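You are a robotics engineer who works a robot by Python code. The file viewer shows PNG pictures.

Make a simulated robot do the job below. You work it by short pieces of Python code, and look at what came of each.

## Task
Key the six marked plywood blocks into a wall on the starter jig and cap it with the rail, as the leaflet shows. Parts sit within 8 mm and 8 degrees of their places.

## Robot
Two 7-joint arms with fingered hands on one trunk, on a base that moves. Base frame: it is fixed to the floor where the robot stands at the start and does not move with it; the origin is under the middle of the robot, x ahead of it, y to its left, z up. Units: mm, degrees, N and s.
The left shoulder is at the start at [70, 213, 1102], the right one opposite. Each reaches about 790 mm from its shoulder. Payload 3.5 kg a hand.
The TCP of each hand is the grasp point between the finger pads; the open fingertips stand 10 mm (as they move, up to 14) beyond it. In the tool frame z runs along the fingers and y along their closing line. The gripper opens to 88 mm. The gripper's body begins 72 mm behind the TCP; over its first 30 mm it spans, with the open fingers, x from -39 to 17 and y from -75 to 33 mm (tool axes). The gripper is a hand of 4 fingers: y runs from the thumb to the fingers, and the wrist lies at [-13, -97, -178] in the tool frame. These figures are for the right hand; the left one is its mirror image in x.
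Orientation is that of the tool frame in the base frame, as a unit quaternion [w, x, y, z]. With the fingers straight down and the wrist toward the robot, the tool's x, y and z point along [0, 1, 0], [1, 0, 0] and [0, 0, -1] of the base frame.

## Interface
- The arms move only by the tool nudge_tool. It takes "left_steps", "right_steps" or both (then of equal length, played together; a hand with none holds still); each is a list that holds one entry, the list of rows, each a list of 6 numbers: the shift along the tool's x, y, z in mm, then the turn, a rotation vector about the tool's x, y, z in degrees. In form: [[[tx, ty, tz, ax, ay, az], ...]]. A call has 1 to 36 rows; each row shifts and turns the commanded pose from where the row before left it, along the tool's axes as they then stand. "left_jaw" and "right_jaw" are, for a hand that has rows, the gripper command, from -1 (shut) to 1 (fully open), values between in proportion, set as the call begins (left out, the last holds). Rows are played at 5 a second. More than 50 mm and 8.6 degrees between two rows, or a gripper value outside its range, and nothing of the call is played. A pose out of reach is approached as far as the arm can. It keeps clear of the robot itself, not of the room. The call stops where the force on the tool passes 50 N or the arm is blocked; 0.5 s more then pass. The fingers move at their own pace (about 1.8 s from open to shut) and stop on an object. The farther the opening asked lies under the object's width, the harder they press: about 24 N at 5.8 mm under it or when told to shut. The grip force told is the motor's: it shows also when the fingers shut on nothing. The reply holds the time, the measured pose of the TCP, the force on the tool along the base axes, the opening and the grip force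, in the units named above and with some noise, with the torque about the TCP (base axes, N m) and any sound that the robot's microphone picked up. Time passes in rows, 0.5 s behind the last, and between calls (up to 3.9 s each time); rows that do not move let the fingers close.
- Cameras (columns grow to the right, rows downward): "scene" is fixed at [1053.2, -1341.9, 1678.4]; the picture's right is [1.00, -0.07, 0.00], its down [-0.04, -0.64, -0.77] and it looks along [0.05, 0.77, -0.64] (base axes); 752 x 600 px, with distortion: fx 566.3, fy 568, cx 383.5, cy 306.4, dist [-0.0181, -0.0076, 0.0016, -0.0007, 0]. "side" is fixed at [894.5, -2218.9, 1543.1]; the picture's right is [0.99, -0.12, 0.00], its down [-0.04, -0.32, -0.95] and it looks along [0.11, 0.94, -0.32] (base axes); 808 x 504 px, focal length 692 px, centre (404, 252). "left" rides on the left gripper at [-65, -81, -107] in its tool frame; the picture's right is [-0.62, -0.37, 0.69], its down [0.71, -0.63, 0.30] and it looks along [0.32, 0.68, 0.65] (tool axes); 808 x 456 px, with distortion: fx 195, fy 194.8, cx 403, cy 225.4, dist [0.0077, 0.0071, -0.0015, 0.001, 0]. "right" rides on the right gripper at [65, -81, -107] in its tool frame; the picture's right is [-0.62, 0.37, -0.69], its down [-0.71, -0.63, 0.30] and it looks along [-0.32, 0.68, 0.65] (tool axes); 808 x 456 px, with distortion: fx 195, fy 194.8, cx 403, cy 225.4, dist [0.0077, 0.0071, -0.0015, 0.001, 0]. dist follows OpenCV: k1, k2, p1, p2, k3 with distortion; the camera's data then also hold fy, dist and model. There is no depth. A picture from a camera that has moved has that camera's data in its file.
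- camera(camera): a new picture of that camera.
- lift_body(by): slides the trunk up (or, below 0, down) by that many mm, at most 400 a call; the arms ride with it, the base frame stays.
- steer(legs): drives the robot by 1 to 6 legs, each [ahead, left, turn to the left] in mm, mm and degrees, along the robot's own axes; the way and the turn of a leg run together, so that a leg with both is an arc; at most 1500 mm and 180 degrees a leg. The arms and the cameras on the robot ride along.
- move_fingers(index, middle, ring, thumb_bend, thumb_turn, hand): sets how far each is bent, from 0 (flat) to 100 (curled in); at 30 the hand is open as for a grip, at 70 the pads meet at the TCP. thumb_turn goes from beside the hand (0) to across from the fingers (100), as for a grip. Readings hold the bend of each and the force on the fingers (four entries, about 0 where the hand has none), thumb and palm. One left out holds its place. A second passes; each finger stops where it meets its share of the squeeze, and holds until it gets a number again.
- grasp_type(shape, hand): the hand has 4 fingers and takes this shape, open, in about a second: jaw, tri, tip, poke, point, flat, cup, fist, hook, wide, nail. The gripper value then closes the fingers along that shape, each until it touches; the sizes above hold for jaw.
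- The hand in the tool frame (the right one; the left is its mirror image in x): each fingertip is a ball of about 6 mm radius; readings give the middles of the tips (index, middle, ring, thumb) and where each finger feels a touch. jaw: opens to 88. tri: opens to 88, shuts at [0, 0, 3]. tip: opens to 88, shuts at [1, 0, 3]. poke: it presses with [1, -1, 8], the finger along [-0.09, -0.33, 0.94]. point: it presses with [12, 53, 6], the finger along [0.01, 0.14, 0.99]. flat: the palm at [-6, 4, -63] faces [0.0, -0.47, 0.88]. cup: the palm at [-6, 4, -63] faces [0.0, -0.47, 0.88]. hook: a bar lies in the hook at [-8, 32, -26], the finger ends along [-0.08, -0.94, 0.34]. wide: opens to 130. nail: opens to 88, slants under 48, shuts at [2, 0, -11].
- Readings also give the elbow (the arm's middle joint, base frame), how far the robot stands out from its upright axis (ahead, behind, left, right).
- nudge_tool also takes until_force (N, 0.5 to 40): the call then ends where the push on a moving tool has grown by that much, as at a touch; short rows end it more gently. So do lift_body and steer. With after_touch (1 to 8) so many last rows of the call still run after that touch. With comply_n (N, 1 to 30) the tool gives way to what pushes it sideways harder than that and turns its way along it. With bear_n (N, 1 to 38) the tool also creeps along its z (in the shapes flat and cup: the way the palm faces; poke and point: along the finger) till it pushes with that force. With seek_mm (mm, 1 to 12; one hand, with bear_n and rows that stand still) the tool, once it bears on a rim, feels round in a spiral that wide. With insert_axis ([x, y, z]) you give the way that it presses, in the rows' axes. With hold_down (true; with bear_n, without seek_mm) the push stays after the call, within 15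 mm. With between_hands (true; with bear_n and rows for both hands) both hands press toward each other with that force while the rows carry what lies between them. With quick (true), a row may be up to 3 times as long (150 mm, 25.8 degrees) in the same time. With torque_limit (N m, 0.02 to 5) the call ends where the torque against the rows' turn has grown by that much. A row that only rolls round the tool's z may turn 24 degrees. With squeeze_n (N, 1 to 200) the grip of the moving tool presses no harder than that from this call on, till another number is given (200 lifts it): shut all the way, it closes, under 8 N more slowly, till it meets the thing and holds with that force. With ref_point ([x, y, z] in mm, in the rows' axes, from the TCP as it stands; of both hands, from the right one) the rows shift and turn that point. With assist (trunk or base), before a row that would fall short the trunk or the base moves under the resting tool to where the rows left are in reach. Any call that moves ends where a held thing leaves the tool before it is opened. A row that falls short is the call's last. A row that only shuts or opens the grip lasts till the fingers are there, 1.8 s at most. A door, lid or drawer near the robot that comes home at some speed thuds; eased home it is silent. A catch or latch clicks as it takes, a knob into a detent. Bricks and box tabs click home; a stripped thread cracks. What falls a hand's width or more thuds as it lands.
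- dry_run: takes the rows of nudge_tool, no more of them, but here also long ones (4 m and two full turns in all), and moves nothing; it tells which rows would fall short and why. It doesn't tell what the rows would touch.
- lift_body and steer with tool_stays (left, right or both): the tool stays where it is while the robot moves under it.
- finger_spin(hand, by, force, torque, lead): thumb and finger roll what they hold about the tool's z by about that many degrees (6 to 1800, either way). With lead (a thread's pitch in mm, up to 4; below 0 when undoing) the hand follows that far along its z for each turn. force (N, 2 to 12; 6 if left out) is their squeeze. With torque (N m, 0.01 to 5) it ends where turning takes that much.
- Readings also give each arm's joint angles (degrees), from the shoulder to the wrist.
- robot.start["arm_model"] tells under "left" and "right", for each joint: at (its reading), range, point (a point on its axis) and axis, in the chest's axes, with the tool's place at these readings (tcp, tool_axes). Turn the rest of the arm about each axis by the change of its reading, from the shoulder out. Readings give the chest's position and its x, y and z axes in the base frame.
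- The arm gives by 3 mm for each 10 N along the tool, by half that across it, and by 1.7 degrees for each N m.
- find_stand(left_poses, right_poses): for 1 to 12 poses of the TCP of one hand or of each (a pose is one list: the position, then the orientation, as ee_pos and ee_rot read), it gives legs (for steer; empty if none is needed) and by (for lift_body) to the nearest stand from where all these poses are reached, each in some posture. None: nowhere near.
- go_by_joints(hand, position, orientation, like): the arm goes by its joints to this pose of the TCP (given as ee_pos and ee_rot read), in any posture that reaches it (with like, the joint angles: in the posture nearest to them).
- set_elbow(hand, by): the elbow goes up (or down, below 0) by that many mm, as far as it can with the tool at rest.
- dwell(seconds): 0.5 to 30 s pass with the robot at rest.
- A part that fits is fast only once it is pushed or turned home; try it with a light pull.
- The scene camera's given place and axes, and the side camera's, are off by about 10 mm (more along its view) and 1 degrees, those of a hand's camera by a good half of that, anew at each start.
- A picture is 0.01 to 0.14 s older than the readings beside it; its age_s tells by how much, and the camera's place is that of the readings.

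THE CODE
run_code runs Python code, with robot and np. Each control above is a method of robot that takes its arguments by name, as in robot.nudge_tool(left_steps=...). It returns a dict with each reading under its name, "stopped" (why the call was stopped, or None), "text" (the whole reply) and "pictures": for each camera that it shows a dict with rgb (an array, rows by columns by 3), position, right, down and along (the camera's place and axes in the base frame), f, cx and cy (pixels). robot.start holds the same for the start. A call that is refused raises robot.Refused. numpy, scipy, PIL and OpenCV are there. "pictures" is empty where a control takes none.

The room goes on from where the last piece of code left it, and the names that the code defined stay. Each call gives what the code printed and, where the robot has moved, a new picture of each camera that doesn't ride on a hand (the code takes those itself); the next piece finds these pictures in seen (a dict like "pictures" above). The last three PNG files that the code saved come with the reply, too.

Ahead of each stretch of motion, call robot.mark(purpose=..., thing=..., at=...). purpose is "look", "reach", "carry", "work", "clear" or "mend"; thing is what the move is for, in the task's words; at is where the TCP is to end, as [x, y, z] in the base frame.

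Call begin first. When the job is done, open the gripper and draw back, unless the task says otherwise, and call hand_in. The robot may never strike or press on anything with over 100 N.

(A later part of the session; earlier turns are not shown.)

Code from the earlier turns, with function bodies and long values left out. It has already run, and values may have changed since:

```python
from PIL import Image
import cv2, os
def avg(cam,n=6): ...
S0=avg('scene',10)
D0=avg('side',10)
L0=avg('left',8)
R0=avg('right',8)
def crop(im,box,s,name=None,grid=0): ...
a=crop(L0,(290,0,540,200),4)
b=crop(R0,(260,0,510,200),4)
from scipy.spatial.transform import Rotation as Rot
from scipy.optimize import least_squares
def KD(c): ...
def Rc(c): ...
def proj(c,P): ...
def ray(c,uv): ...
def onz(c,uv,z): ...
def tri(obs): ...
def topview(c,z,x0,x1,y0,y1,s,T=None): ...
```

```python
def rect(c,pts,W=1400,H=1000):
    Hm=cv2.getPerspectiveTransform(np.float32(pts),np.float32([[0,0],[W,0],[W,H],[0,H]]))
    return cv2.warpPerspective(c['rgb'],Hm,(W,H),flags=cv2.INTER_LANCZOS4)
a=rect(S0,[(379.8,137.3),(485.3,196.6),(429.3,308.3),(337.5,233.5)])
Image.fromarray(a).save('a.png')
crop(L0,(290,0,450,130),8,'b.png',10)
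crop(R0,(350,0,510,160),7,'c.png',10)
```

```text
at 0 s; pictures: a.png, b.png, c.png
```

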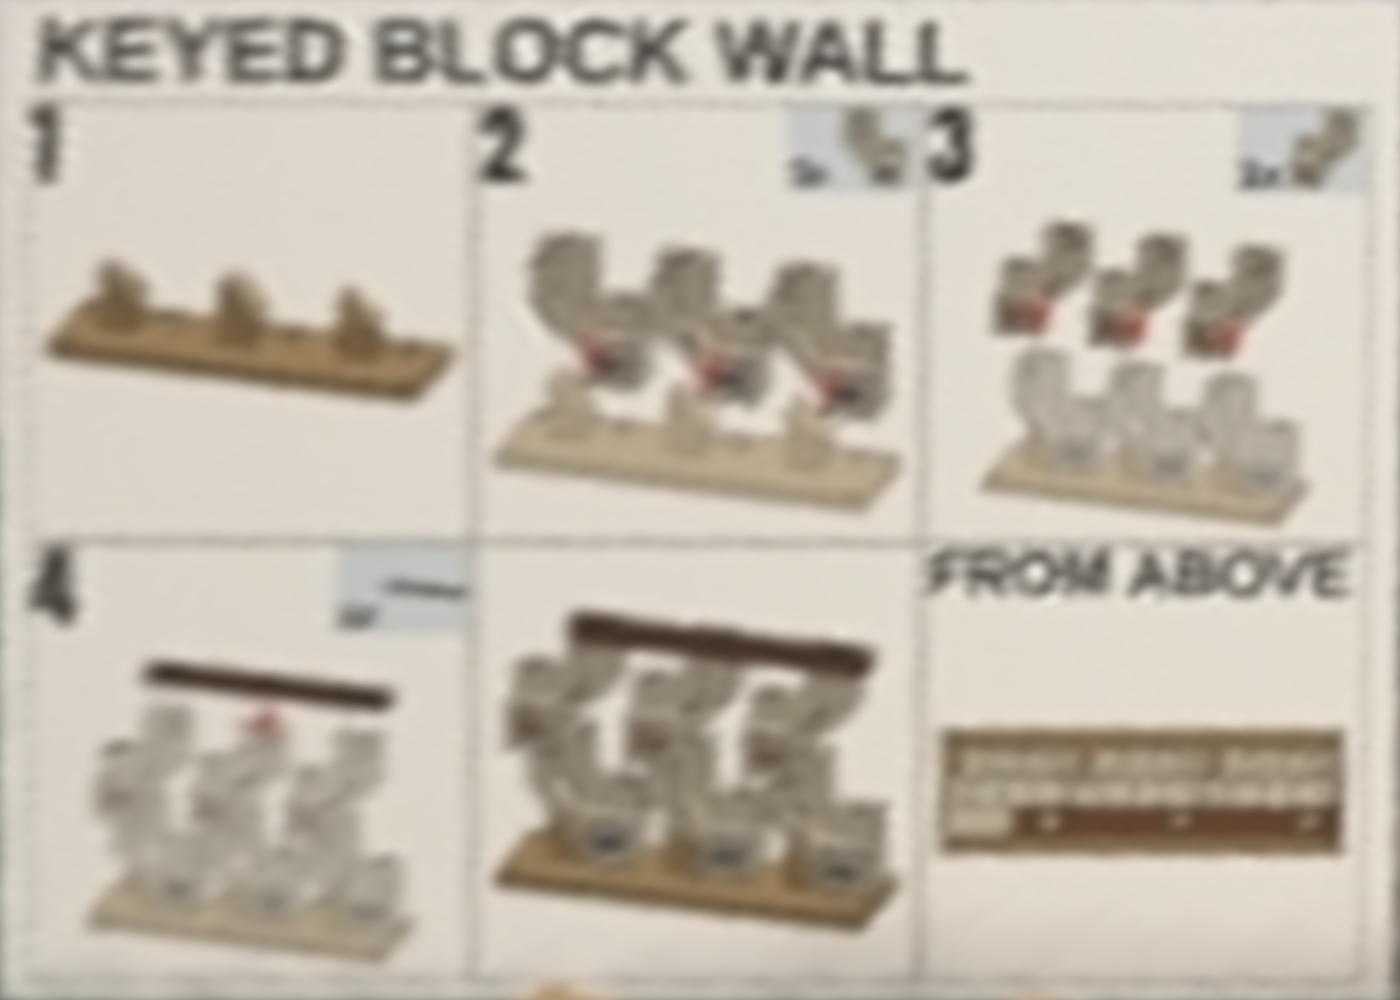

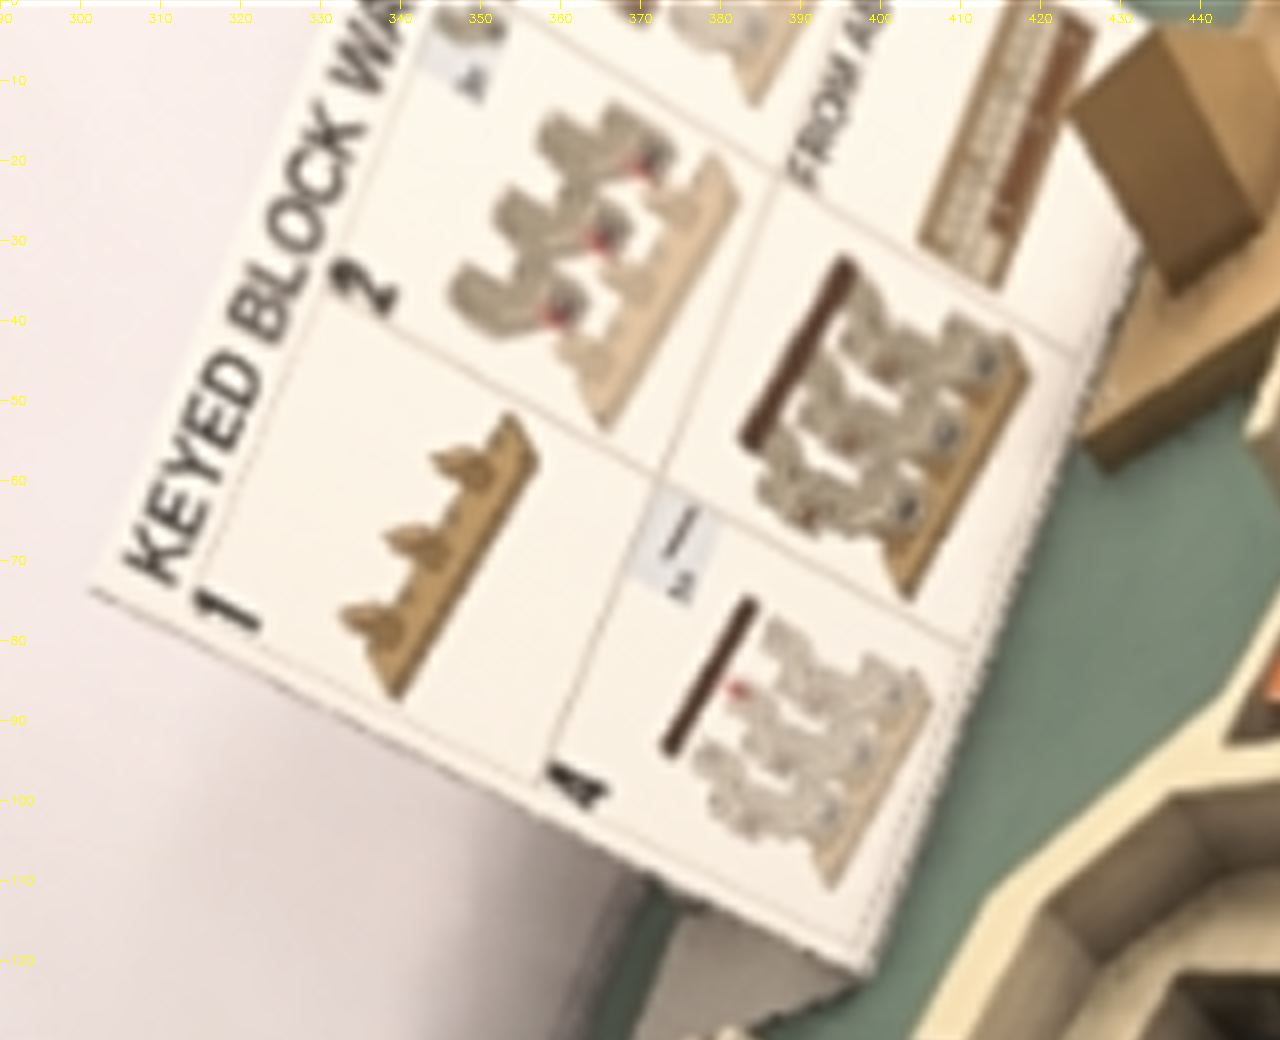

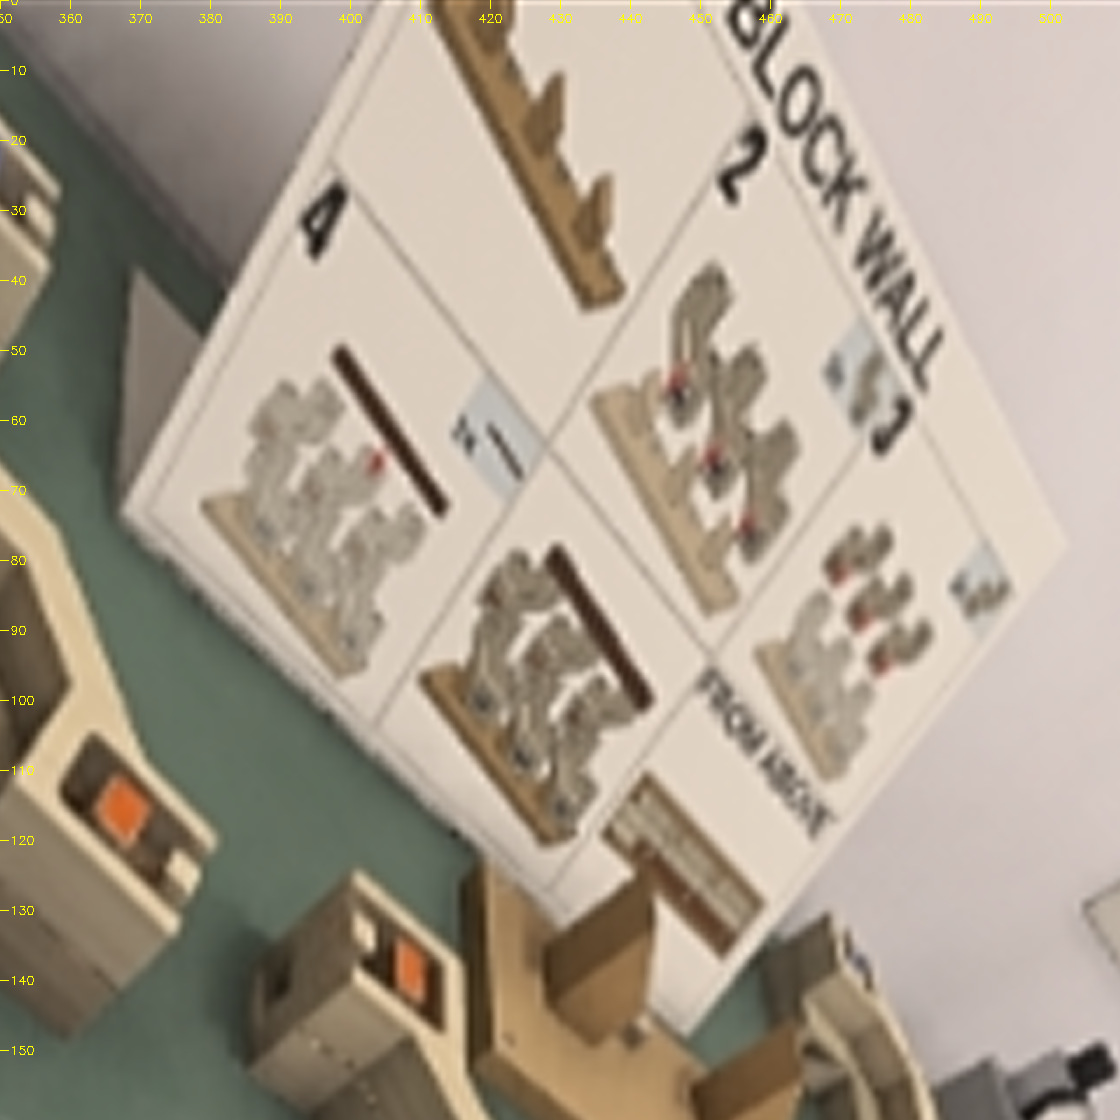

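```python
crop(L0,(355,0,545,225),6,'a.png',10)
crop(R0,(165,0,455,200),5,'b.png',10)
crop(S0,(320,250,490,400),8,'c.png',10)
```

```text
at 0 s; pictures: a.png, b.png, c.png
```

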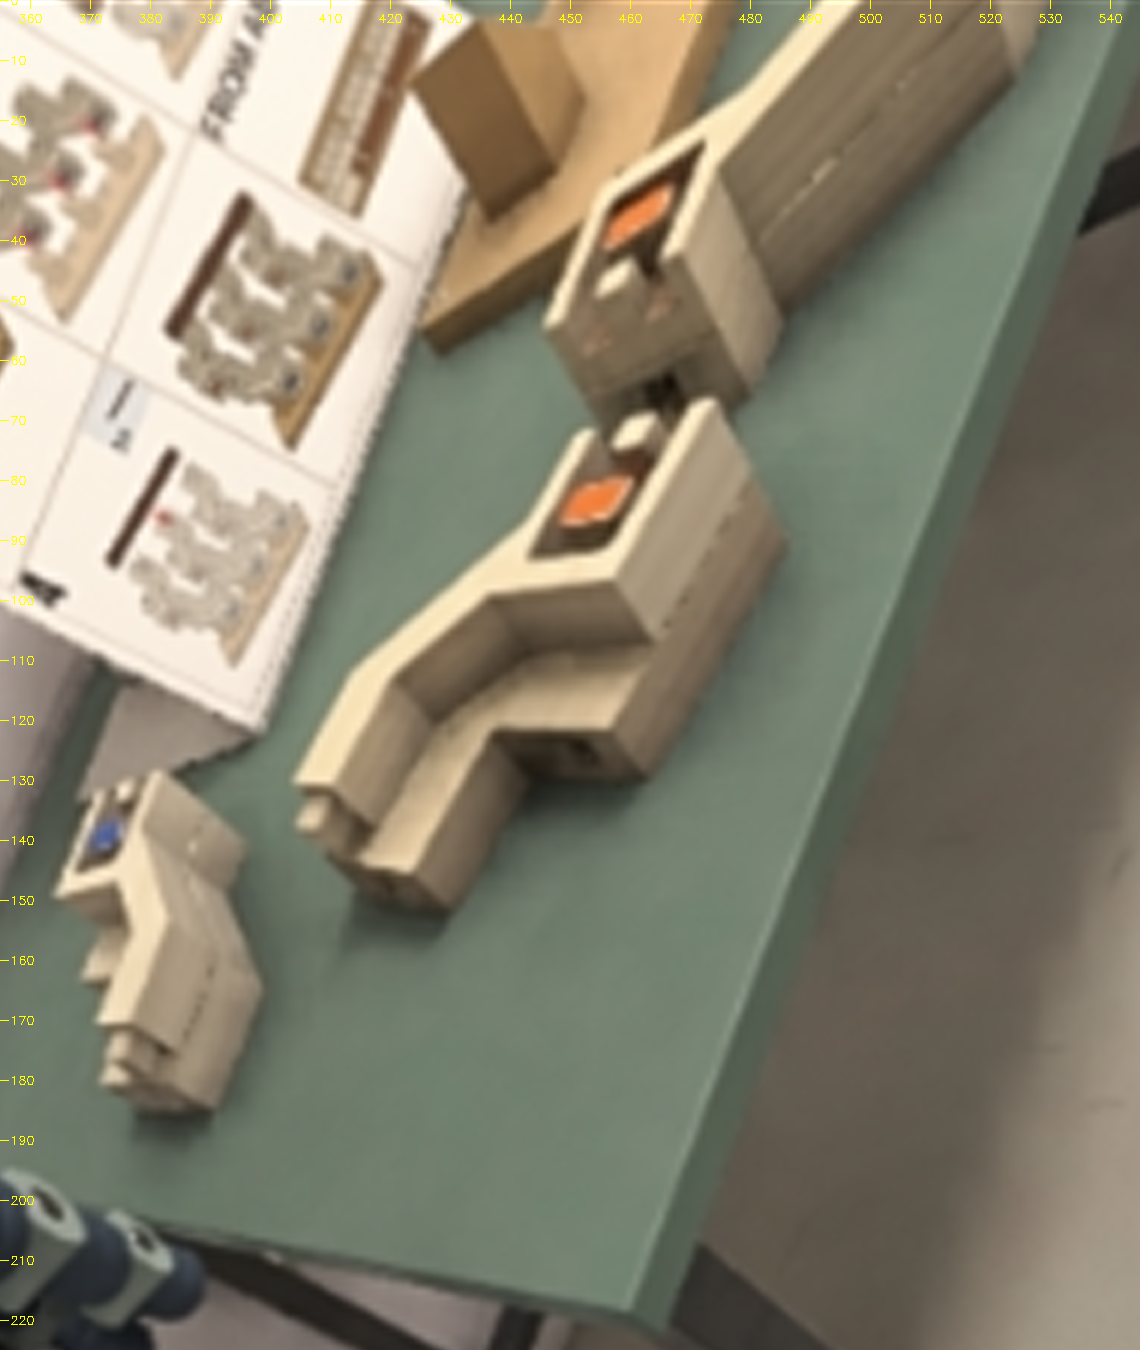

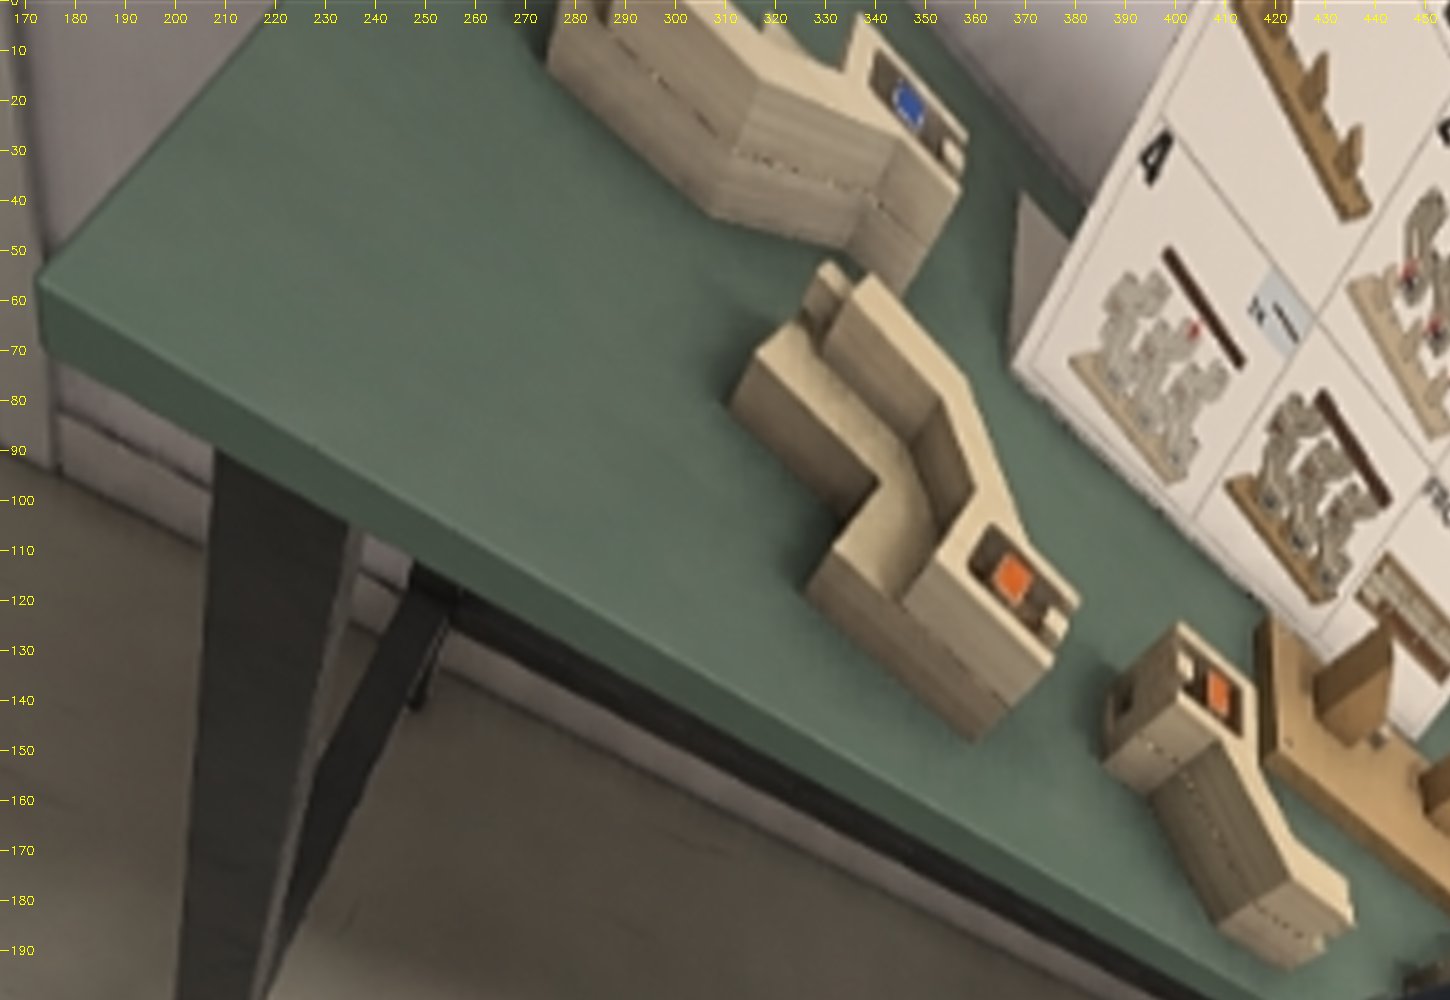

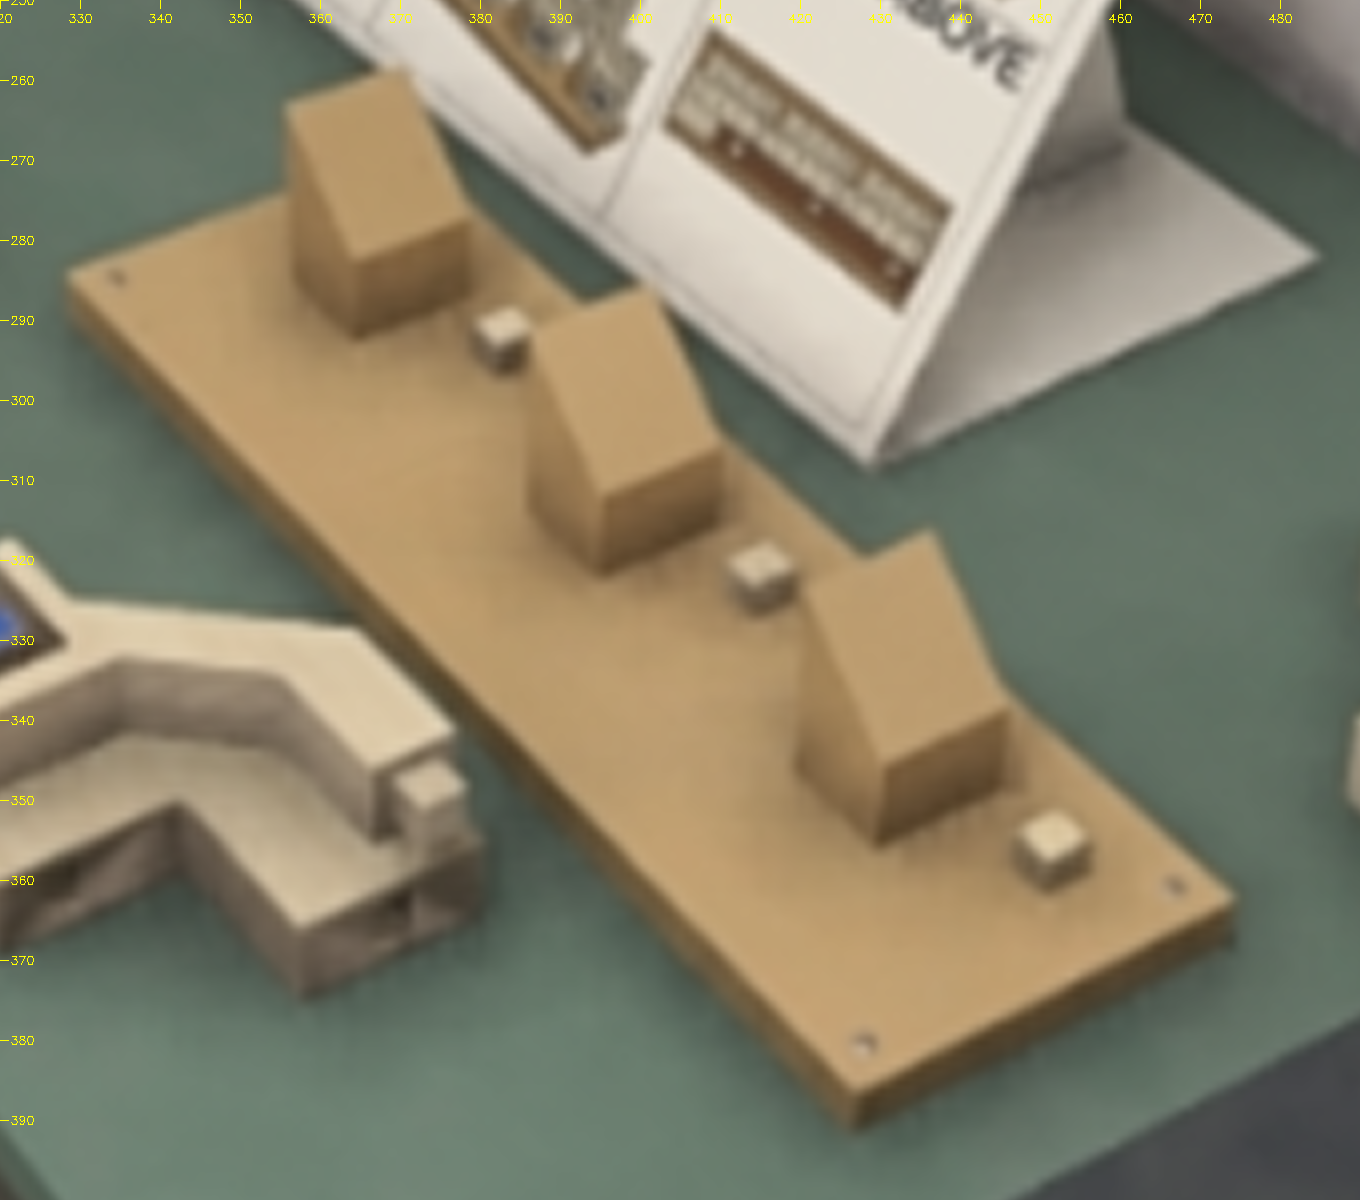

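```python
def cv(o,s,d): return {k:(o[0]+x/s,o[1]+y/s) for k,(x,y) in d.items()}
OBS=[]  # (view,obj,vertex,uv,sigma)
def add(view,o,s,obj,sig=0.5,**d):
    for k,uv in cv(o,s,d).items(): OBS.append((view,obj,k,np.array(uv),sig))
A=('S0',(225,180),6)
add(*A,'b1',F0=(660,150),F1=(566,178),F2=(525,152),F3=(365,140),F4=(320,102),F5=(365,90),F8=(597,98),B0b=(665,248),B1b=(570,278),B3b=(372,248))
add(*A,'o1',F0=(115,415),F1=(247,396),F2=(231,352),F3=(337,268),F4=(315,220),F5=(257,228),F8=(88,345),B0b=(130,520),B1b=(258,498),B3b=(346,367),B5t=(194,280))
add(*A,'o2',F0=(395,426),F1=(272,462),F3=(222,610),F4=(273,678),F5=(332,657),F6=(288,595),F7=(331,532),F8=(457,492),B7t=(495,583),B7b=(497,637),B6t=(370,632),B5t=(428,706),B5b=(431,757),B4b=(303,808))
add(*A,'b2',F0=(440,880),F1=(580,822),F2=(622,868),F3=(838,890),F4=(912,967),F5=(850,998),F6=(778,926),F7=(660,912),F8=(520,973),B7t=(565,1082),B7b=(570,1135),B6t=(702,1020),B5t=(797,1115),B5b=(802,1168),B4b=(935,1105))
A=('S0',(400,280),5)
add(*A,'b3',F0=(610,67),F1=(696,131),F3=(655,272),F4=(565,315),F5=(528,283),F6=(604,245),F7=(603,175),F8=(516,108),B7t=(458,180),B7b=(454,232),B5t=(447,300),B5b=(442,350),B4b=(528,422))
add(*A,'o3',F0=(288,1198),F1=(430,1107),F2=(371,1035),F3=(395,845),F4=(308,748),F5=(248,782),F6=(328,872),F7=(312,972),F8=(175,1060),B7t=(113,1046),B7b=(110,1090),B6t=(247,963),B5t=(150,848),B5b=(146,890),B0b=(273,1290),B1b=(410,1202))
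A=('L0',(355,0),6)
add(*A,'o1',F0=(712,398),F1=(580,432),F2=(527,522),F3=(352,672),F4=(296,782),F5=(333,788),F6=(395,680),F7=(490,596),F8=(614,578),B7t=(612,731),B7b=(647,778),B6t=(492,734),B5t=(410,872),B5b=(447,912),B0b=(790,543))
add(*A,'o2',F0=(545,325),F1=(685,255),F2=(715,163),B1b=(750,398),B2b=(782,320),B3b=(1015,75))
add(*A,'b1',F1=(160,770),F3=(168,925),F4=(135,1025),F5=(98,1020),F8=(54,893),B1b=(247,850),B3b=(263,990),B4b=(216,1110))
add(*A,'tab',C=(632,1310)); add(*A,'jig',BLt=(418,328),BLb=(440,355))
A=('R0',(165,0),5)
add(*A,'o1',F0=(1052,665),F1=(1081,603),F3=(967,378),F4=(873,272),F5=(853,290),F6=(942,397),F7=(975,490),F8=(935,555),B7t=(835,545),B7b=(805,592),B6t=(880,483),B5t=(757,352),B5b=(727,402),B0b=(975,745))
add(*A,'b1',F0=(968,137),F1=(960,190),F2=(897,137),F3=(760,78),B3b=(712,215),B2b=(845,248),B4b=(547,66),F8=(860,10))
add(*A,'o2',F0=(1181,622),F1=(1178,695),F2=(1222,742),F3=(1293,885),F4=(1352,928),B0b=(1107,695),B1b=(1103,765),B2b=(1150,795),B3b=(1218,925),B4b=(1290,970),F8=(1255,688))
add(*A,'tab',C=(40,282)); add(*A,'jig',FLt=(1277,752),FLb=(1262,763),BLt=(1273,615))
A=('D0',(275,215),5)
add(*A,'b2',F0=(353,345),F8=(413,378),B7t=(445,447),B7b=(446,492),B5t=(600,458),B5b=(601,500),F4=(668,375),F5=(634,384),B0b=(356,432),B4b=(684,480))
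add(*A,'o3',F0=(1035,706),F1=(1133,670),B0b=(1032,828),B1b=(1129,788),F8=(945,660),B7t=(898,697),B7b=(898,755),B5t=(912,617),F4=(1026,537),F5=(976,552),F3=(1094,570))
add(*A,'b3',B5t=(1114,393),B5b=(1114,432),B4b=(1187,461),F8=(1155,272),F1=(1299,280))
add(*A,'o1',B0b=(88,266),B1b=(170,258),F8=(54,153),F3=(219,120))
add(*A,'b1',B1b=(363,165),B0b=(433,150),F4=(188,56))
add(*A,'o2',B4b=(236,376),B5b=(318,362),B5t=(318,321),B7t=(350,262))
add(*A,'jig',FLt=(440,288),FRt=(883,503),FRb=(883,529),BRt=(1059,448),BRb=(1058,470),W3Lf=(843,297),W3Lb=(897,287),W3Rf=(884,380),W3Rb=(941,368),W3Rf0=(883,433),W1Lf=(556,180),W1Lb=(612,169),W1Rf0=(594,299),W2Rf0=(728,362),P3=(967,415),P2=(811,345))
A=('S0',(320,250),8)
add(*A,'jig',FLt=(67,273),FRt=(856,1092),FRb=(855,1135),BRt=(1237,900),P1=(503,323),P2=(762,562),P3=(1052,833))
for i,pts in enumerate([[(286,105),(402,68),(355,260),(472,220),(357,340),(470,297),(293,288)],[(528,325),(651,283),(603,498),(724,450),(603,576),(720,527),(527,515)],[(800,580),(931,528),(884,766),(1010,707),(878,846),(1003,785),(796,768)]]):
    add(*A,'jig',**{f'W{i+1}{k}':p for k,p in zip(['Lf','Lb','Rf','Rb','Rf0','Rb0','Lf0'],pts)})
add('S0',(0,0),1,'tab',sig=1,C=(196,229)); add('D0',(0,0),1,'tab',sig=1,C=(243,251))
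V={'S0':S0,'D0':D0,'L0':L0,'R0':R0}
PAR=dict(W=62,h1=30,U=120,h2=95,Hf=150,u4=95,h4=100,u5=62,h5=60,H=170,u3=62,h3=100,t=33,T=66,zt=770,zmat=1,
 tx=597,ty=145,jx=998,jy=-178,ja=-60,jL=423,jD=133,jT=18,pitch=138,wx0=25,wx1=70,wy0=75,wy1=115,wz0=70,wz1=30,px=105,py=100,pz=15)
for b in ['b1','b2','b3','o1','o2','o3']:
    o={k:uv for v,ob,k,uv,s in OBS if v=='S0' and ob==b}
    p0=onz(S0,o['F0'],836); p8=onz(S0,o['F8'],836); d=p8-p0
    PAR[b+'x'],PAR[b+'y'],PAR[b+'a']=p0[0],p0[1],np.degrees(np.arctan2(d[1],d[0]))
for v in V:
    for k in 'xyzabc': PAR[v+k]=0.
def Rz(a): return Rot.from_euler('z',a,degrees=True).as_matrix()
def blockT(p,b):
    # local (u,v,w): u to the arm's side, v up the block, w back->front ; mirrored for blue
    T=np.eye(4); T[:3,:3]=Rz(p[b+'a']-90)@np.diag([-1 if b[0]=='b' else 1,1,1]); T[:3,3]=[p[b+'x'],p[b+'y'],p['zt']+(p['zmat'] if b=='o3' else 0)]; return T
def Fpoly(p): return [(0,0),(p['W'],0),(p['W'],p['h1']),(p['U'],p['h2']),(p['U'],p['Hf']),(p['u4'],p['Hf']),(p['u4'],p['h4']),(p['u5'],p['h5']),(0,p['h5'])]
def Bpoly(p): return [(0,0),(p['W'],0),(p['W'],p['h1']),(p['U'],p['h2']),(p['U'],p['H']),(p['u3'],p['H']),(p['u3'],p['h3']),(0,p['h3'])]
def jigT(p):
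    T=np.eye(4); T[:3,:3]=Rz(p['ja']); T[:3,3]=[p['jx'],p['jy'],p['zt']+p['jT']]; return T
def ap(T,P): return np.array(P,float)@T[:3,:3].T+T[:3,3]
def vert(p,ob,k):
    if ob=='tab': return np.array([p['tx'],p['ty'],p['zt']])
    if ob=='jig':
        if k[0]=='W':
            i=int(k[1])-1; L=k[2]=='L'; q=[p['wx0' if L else 'wx1']+i*p['pitch'],p['wy0' if k[3]=='f' else 'wy1'],0 if k[-1]=='0' else p['wz0' if L else 'wz1']]
        elif k[0]=='P': q=[p['px']+(int(k[1])-1)*p['pitch'],p['py'],p['pz']]
        else: q=[0 if k[1]=='L' else p['jL'],0 if k[0]=='F' else p['jD'],0 if k[2]=='t' else -p['jT']]
        return ap(jigT(p),q)
    if k[0]=='F': q=[*Fpoly(p)[int(k[1])],p['T']]
    else: q=[*Bpoly(p)[int(k[1])],p['t'] if k[2]=='t' else 0]
    return ap(blockT(p,ob),q)
def corr(c,p,v):
    c=dict(c); R=Rc(c); dR=Rot.from_rotvec(np.radians([p[v+k] for k in 'abc'])).as_matrix()
    c['position']=np.array(c['position'])+R.T@np.array([p[v+k] for k in 'xyz']); R2=dR@R; c['right'],c['down'],c['along']=R2; return c
def priors(p):
    r=[]
    for v,(sp,sa) in dict(S0=(10,.7),D0=(10,.7),L0=(3.5,.4),R0=(3.5,.4)).items():
        r+=[p[v+k]/sp for k in 'xyz']+[p[v+k]/sa for k in 'abc']
    r.append((p['zmat']-1)/1); return r
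keys=list(PAR)
def res(x):
    p=dict(zip(keys,x)); C={v:corr(V[v],p,v) for v in V}; r=[]
    for v in V:
        o=[q for q in OBS if q[0]==v]; P=np.array([vert(p,q[1],q[2]) for q in o])
        r.append(((proj(C[v],P)-np.array([q[3] for q in o]))/np.array([q[4] for q in o])[:,None]).ravel())
    return np.r_[np.concatenate(r),priors(p)]
sol=least_squares(res,[PAR[k] for k in keys],loss='soft_l1')
PAR=dict(zip(keys,sol.x)); sd=np.sqrt(np.diag(np.linalg.inv(sol.jac.T@sol.jac)))
print('rms',np.sqrt(np.mean(sol.fun**2))); print(', '.join(f'{k}={v:.1f}±{s:.1f}' for k,v,s in zip(keys,sol.x,sd)))
```

```text
rms 0.922974255339166
W=58.3±0.5, h1=31.9±0.6, U=118.3±0.8, h2=87.2±0.7, Hf=135.9±0.9, u4=91.1±0.7, h4=90.1±0.8, u5=58.2±0.7, h5=59.7±0.5, H=149.7±0.9, u3=60.0±0.6, h3=89.7±0.6, t=27.1±0.5, T=57.9±0.4, zt=806.6±3.6, zmat=0.8±0.9, tx=597.9±3.4, ty=128.0±3.4, jx=999.6±4.5, jy=-196.9±3.9, ja=-59.9±0.3, jL=419.6±2.7, jD=128.0±1.3, jT=15.8±0.8, pitch=134.5±0.9, wx0=42.9±1.8, wx1=81.1±1.7, wy0=59.1±1.0, wy1=101.7±1.1, wz0=67.8±0.9, wz1=30.6±0.9, px=115.3±2.8, py=91.2±2.1, pz=15.9±2.1, b1x=1017.6±4.8, b1y=140.1±4.2, b1a=121.9±0.4, b2x=939.7±4.2, b2y=-405.5±3.8, b2a=-59.5±0.4, b3x=1464.6±6.5, b3y=-313.7±5.3, b3a=-150.3±0.4, o1x=778.8±3.7, o1y=-86.7±3.2, o1a=106.7±0.4, o2x=903.2±4.1, o2y=-103.1±3.5, o2a=-60.8±0.4, o3x=1216.5±5.8, o3y=-885.0±5.7, o3a=119.9±0.3, S0x=10.6±6.9, S0y=-0.2±4.8, S0z=-20.5±7.8, S0a=-0.4±0.1, S0b=0.0±0.2, S0c=0.6±0.2, D0x=-6.0±9.0, D0y=-7.2±5.1, D0z=6.0±11.4, D0a=-0.4±0.1, D0b=-0.0±0.2, D0c=-0.2±0.1, L0x=1.2±2.9, L0y=1.0±3.0, L0z=-2.3±3.3, L0a=-0.1±0.2, L0b=-0.6±0.2, L0c=0.5±0.2, R0x=-0.6±2.8, R0y=-1.4±2.8, R0z=2.6±3.3, R0a=0.0±0.2, R0b=-0.5±0.2, R0c=-0.1±0.2
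at 0 s; pictures: none, as the robot has not moved
```

```python
def q2R(q): return Rot.from_quat([q[1],q[2],q[3],q[0]]).as_matrix()
def R2q(R):
    q=Rot.from_matrix(R).as_quat(); return [float(q[3]),float(q[0]),float(q[1]),float(q[2])]
def mkT(R,p):
    T=np.eye(4); T[:3,:3]=R; T[:3,3]=p; return T
def tcp(r,h): return mkT(q2R(r[h+'_ee_rot']),r[h+'_ee_pos'])
st=robot.start
def dots(I,c,P,box,s,col=(255,0,0),rad=None):
    for p,uv in zip(P,proj(c,P)):
        x,y=(uv-box[:2])*s
        rr=3 if rad is None else rad*c['f']/np.linalg.norm(p-c['position'])*s
        cv2.circle(I,(int(x*16),int(y*16)),int(rr*16),col,1,cv2.LINE_AA,4)
tips={h:ap(tcp(st,h),st[h+'_fingertips']) for h in ['left','right']}
allt=np.vstack([tips['left'],tips['right']])
box=(50,110,180,240); I=crop(S0,box,8,grid=10); dots(I,corr(S0,PAR,'S0'),allt,box,8,rad=6); dots(I,S0,allt,box,8,(0,255,0),6); Image.fromarray(I).save('a.png')
box=(140,150,240,240); I=crop(D0,box,10,grid=10); dots(I,corr(D0,PAR,'D0'),allt,box,10,rad=6); dots(I,D0,allt,box,10,(0,255,0),6); Image.fromarray(I).save('b.png')
box=(310,180,490,360); I=crop(L0,box,4,grid=10); dots(I,corr(L0,PAR,'L0'),tips['left'],box,4,rad=6); dots(I,L0,tips['left'],box,4,(0,255,0),6)
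J=crop(R0,box,4,grid=10); dots(J,corr(R0,PAR,'R0'),tips['right'],box,4,rad=6); dots(J,R0,tips['right'],box,4,(0,255,0),6); Image.fromarray(np.hstack([I,J])).save('c.png')
```

```text
at 0 s; pictures: a.png, b.png, c.png
```

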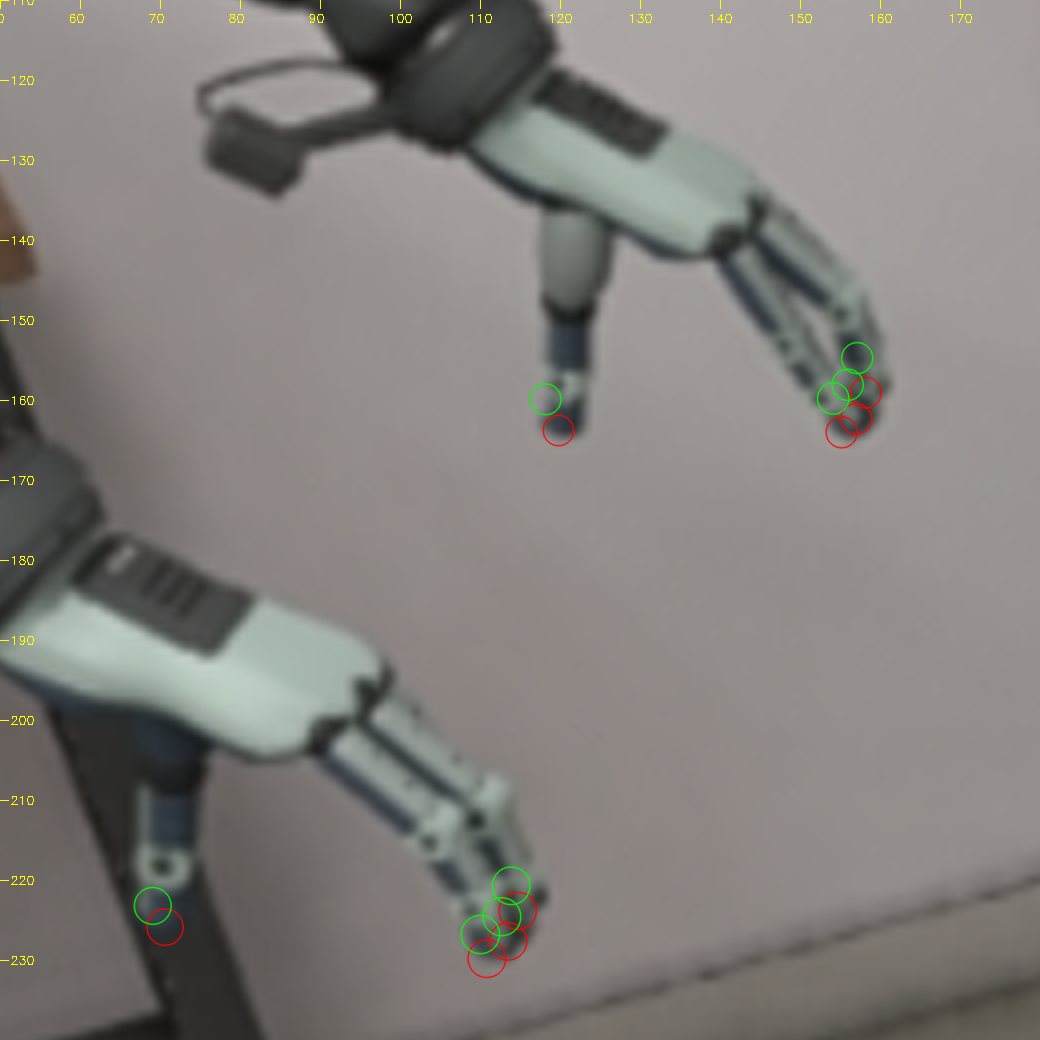

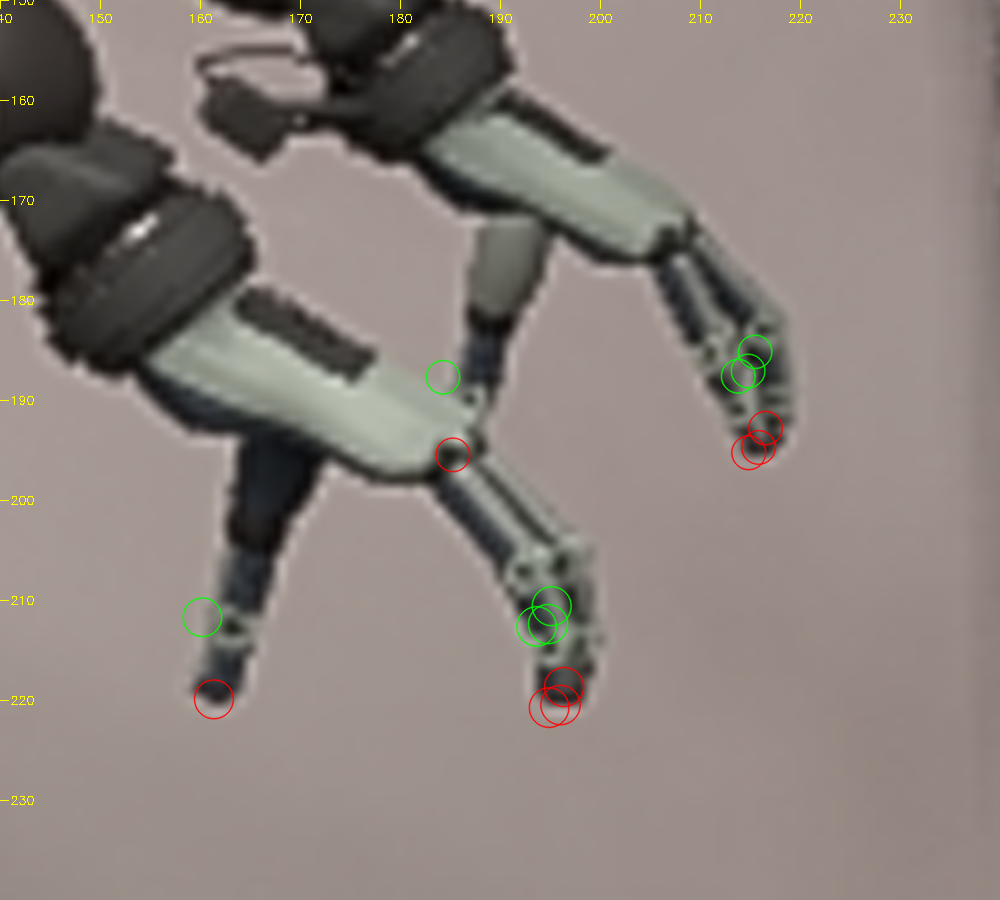

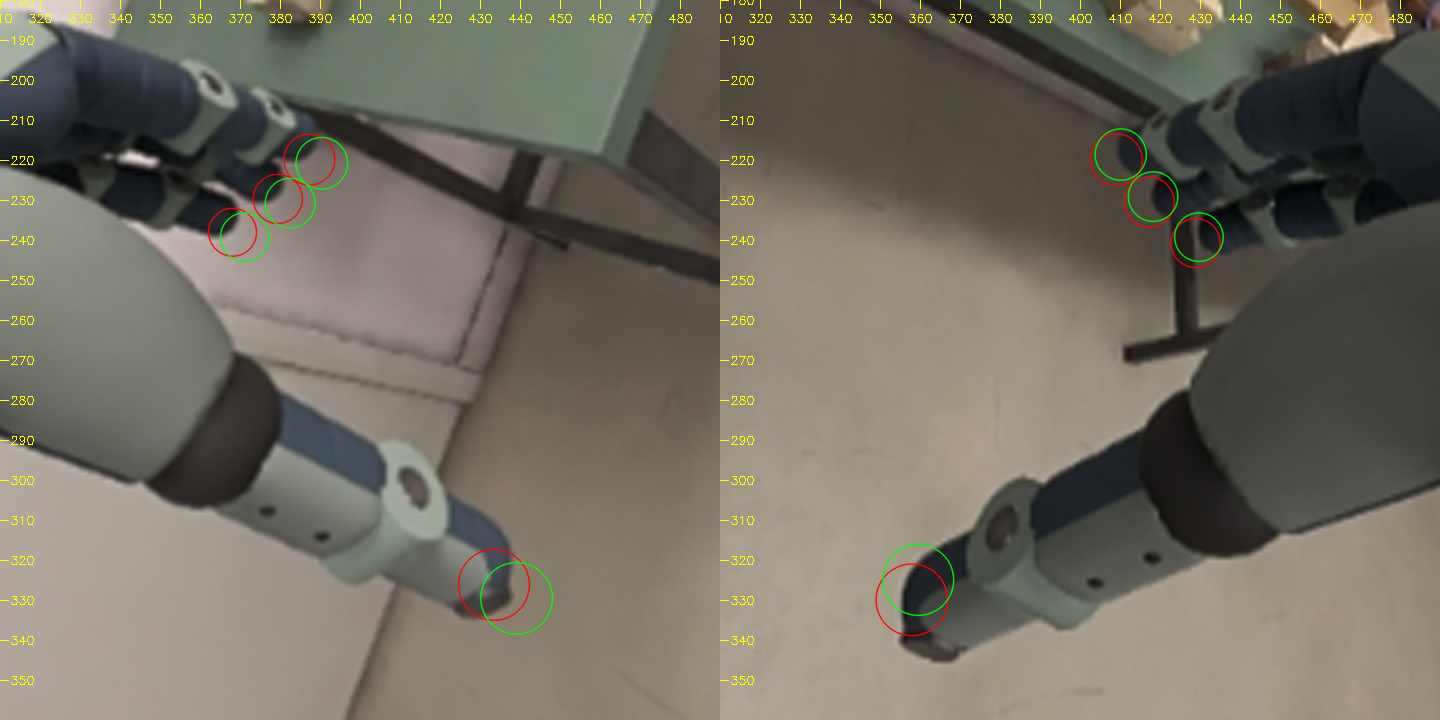

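```python
AM=robot.start['arm_model']
def FK(h,q,full=False):
    m=AM[h]; T=np.eye(4); pts=[]; axs=[]
    for i in range(7):
        a=np.array(m['axis'][i]); a=a/np.linalg.norm(a); p=np.array(m['point'][i])
        pts.append(ap(T,p)); axs.append(T[:3,:3]@a)
        R=Rot.from_rotvec(a*np.radians(q[i]-m['at'][i])).as_matrix(); T=T@mkT(R,p-R@p)
    R0=np.array(m['tool_axes']).T; u,s,v=np.linalg.svd(R0)
    T=T@mkT(u@v,m['tcp'])
    return (T,np.array(pts),np.array(axs)) if full else T
def IK(h,T,q0,it=60,null=0.03):
    rg=np.array(AM[h]['range']); mid=rg.mean(1); half=(rg[:,1]-rg[:,0])/2; q=np.array(q0,float)
    for k in range(it):
        Tc,pts,axs=FK(h,q,True)
        e=np.r_[(T[:3,3]-Tc[:3,3])/300,Rot.from_matrix(T[:3,:3]@Tc[:3,:3].T).as_rotvec()]
        J=np.vstack([np.cross(axs,Tc[:3,3]-pts).T/300,axs.T])
        Jp=J.T@np.linalg.inv(J@J.T+1e-4*np.eye(6))
        g=-((q-mid)/half)**5*null*(1 if k<it-8 else 0)*10
        dq=Jp@e+(np.eye(7)-Jp@J)@g
        dq*=min(1,.3/max(np.abs(dq).max(),1e-9))
        q=np.clip(q+np.degrees(dq),rg[:,0],rg[:,1])
    Tc,pts,_=FK(h,q,True)
    err=np.linalg.norm(T[:3,3]-Tc[:3,3])+5*np.degrees(Rot.from_matrix(T[:3,:3]@Tc[:3,:3].T).magnitude())
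    return q,err,np.min(np.minimum(q-rg[:,0],rg[:,1]-q)),pts[3]
TT=mkT(Rz(-60),[598,128,0])   # table frame: a along, b depth
TI=np.linalg.inv(TT)
for b in ['b1','b2','b3','o1','o2','o3']:
    T=TI@blockT(PAR,b); print(b,T[:3,3],'v',np.round(T[:3,1],2),'u',np.round(T[:3,0],2))
print('jig',(TI@jigT(PAR))[:3,3])
Sc=corr(S0,PAR,'S0'); Dc=corr(D0,PAR,'D0')
for n,s,d in [('railend',(647.3,503.5),(625.6,362.4)),('railtopR',(660,491),(633.4,350.8)),('railtopL',(510.5,379.5),(516.6,310.6)),('leafTL',(380.3,137.7),(399,171)),('leafTR',(485.8,197),(485.8,192)),('leafBL',(338,233.7),(365.5,250)),('leafFoot',(485,282),(491.5,270)),
  ('OUT',(549.5,365.5),(545.5,297)),('P',(602.5,408),(586.5,313.5)),('A',(625.5,427),(605,321)),('B',(651.5,448),(623.5,328)),('SHUT',(731,513),(682,351.5)),('regFR',(558.5,389),(555.5,317)),('regtop',(567,359),(556.5,284.5)),('knob',(574,319),(558,255.5)),('valveTR',(673,441.5),(636,314.5)),('valveTL',(597,383),(579.5,294))]:
    P,e=tri([(Sc,s),(Dc,d)]); print(n,ap(TI,P),e)
def tv(c,z,name,box=(-50,1700,-80,720),s=.9):
    Image.fromarray(topview(c,z,*box,s,TT)).save(name)
tv(Sc,PAR['zt'],'a.png')
```

```text
b1 [199.4 369.4 806.6] v [-1. -0.  0.] u [ 0. -1.  0.]
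b2 [632.9  29.1 806.6] v [1. 0. 0.] u [-0.  1.  0.]
b3 [815.8 529.6 806.6] v [-0. -1.  0.] u [ 1. -0.  0.]
o1 [276.4  49.2 806.6] v [-1.   0.2  0. ] u [0.2 1.  0. ]
o2 [352.7 148.8 806.6] v [ 1. -0.  0.] u [-0. -1.  0.]
o3 [1186.5   29.2  807.4] v [-1.  0.  0.] u [0. 1. 0.]
jig [482.2 185.4 822.5]
railend [1323.2  353.1  806.1] [array([ 0.4, -0. ]), array([-0.3,  0.1])]
railtopR [1326.   373.8  830.5] [array([ 0.8, -0. ]), array([-0.5,  0.2])]
railtopL [982.5 344.8 822.7] [array([0.3, 0. ]), array([-0.2,  0. ])]
leafTL [ 267.3  484.8 1068. ] [array([-0., -0.]), array([0., 0.])]
leafTR [ 681.9  503.4 1068.1] [array([0.4, 0. ]), array([-0.3,  0. ])]
leafBL [270.5 336.5 810.8] [array([0.1, 0. ]), array([-0.1, -0. ])]
leafFoot [681.8 541.  810. ] [array([0.1, 0. ]), array([-0.1,  0. ])]
OUT [1018.7  414.4  856.3] [array([ 0.3, -0. ]), array([-0.3,  0. ])]
P [1155.4  415.9  855.1] [array([-0.,  0.]), array([ 0., -0.])]
A [1209.6  418.3  852.7] [array([ 0.5, -0. ]), array([-0.3,  0.1])]
B [1267.5  414.4  856.1] [array([-0.1,  0. ]), array([ 0.1, -0. ])]
SHUT [1422.   415.5  854.5] [array([-0.1,  0. ]), array([ 0.1, -0. ])]
regFR [1048.2  424.8  805.8] [array([ 0.5, -0. ]), array([-0.4,  0.1])]
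regtop [1052.2  415.9  901.9] [array([ 0.2, -0. ]), array([-0.1,  0. ])]
knob [1019.2  453.   965.5] [array([ 0.2, -0. ]), array([-0.2,  0. ])]
valveTR [1292.8  420.3  898.2] [array([ 0.3, -0. ]), array([-0.2,  0.1])]
valveTL [1127.1  417.9  898.4] [array([ 0.1, -0. ]), array([-0.1,  0. ])]
at 0 s; pictures: a.png
```

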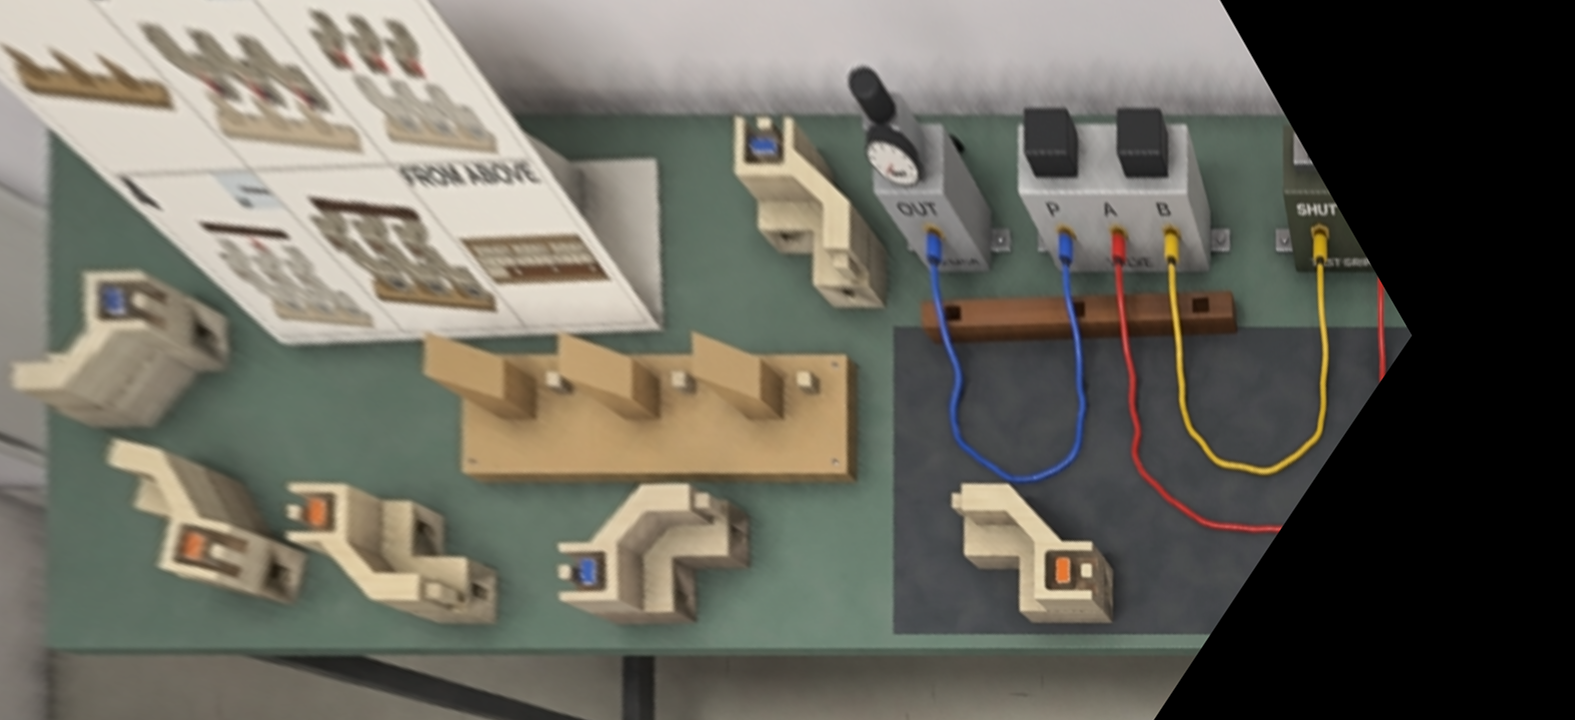

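```python
for i in range(3):
    r=robot.camera(camera='right'); p=r['pictures']['right']; print(r.keys(), p['position'],np.round(p['along'],4).tolist())
for h in ['left','right']:
    T=tcp(st,h); c=st['pictures'][h]; print(h,ap(np.linalg.inv(T),c['position']), np.round(Rc(c)@T[:3,:3],3).tolist())
    ch=mkT(np.array(st['chest axes']).T,st['chest position']); print((ch@FK(h,st[h+'_joint angles']))[:3,3],T[:3,3])
print('leg foot',ap(TI,onz(Sc,(253,409),0)),ap(TI,onz(Dc,(276,449),0)))
P,e=tri([(Sc,(253,409)),(Dc,(276,449))]);print(ap(TI,P),e)
d=ray(Dc,(531,432))[0]; o=ap(TI,Dc['position']); d=TI[:3,:3]@d; print('mid leg',o+d*(60-o[1])/d[1])
print('robot',ap(TI,[0,0,0]))
print('base front',ap(TI,onz(Sc,(137,415),100)),onz(Sc,(137,415),100))
crop(D0,(0,30,260,504),2.5,'a.png',20)
```

```text
dict_keys(['stopped', 'text', 'taken', 'pictures']) [ 383.8 -126.8 1121. ] [0.6836, -0.3237, -0.6543]
dict_keys(['stopped', 'text', 'taken', 'pictures']) [ 383.8 -126.8 1121. ] [0.6836, -0.3237, -0.6543]
dict_keys(['stopped', 'text', 'taken', 'pictures']) [ 383.8 -126.8 1121. ] [0.6836, -0.3237, -0.6543]
left [ -67.4  -82.2 -106.6] [[-0.62, -0.369, 0.693], [0.715, -0.629, 0.305], [0.323, 0.684, 0.654]]
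[ 470.1  159.9 1000.2] [ 472.2  159.6 1000.2]
right [  63.9  -81.8 -110.4] [[-0.618, 0.369, -0.694], [-0.716, -0.63, 0.302], [-0.326, 0.684, 0.653]]
[ 463.8 -190.7 1012.7] [ 465.6 -190.4 1010.4]
leg foot [42.3 48.9  0. ] [36.4 60.3  0. ]
[63.1 45.6 21.3] [array([0.6, 0.2]), array([-0.6, -0.2])]
mid leg [1310.5   60.   728.6]
robot [-188.1 -581.9    0. ]
base front [ -72.4 -335.2  100. ] [271.5  23.1 100. ]
at 0 s; pictures: a.png
```

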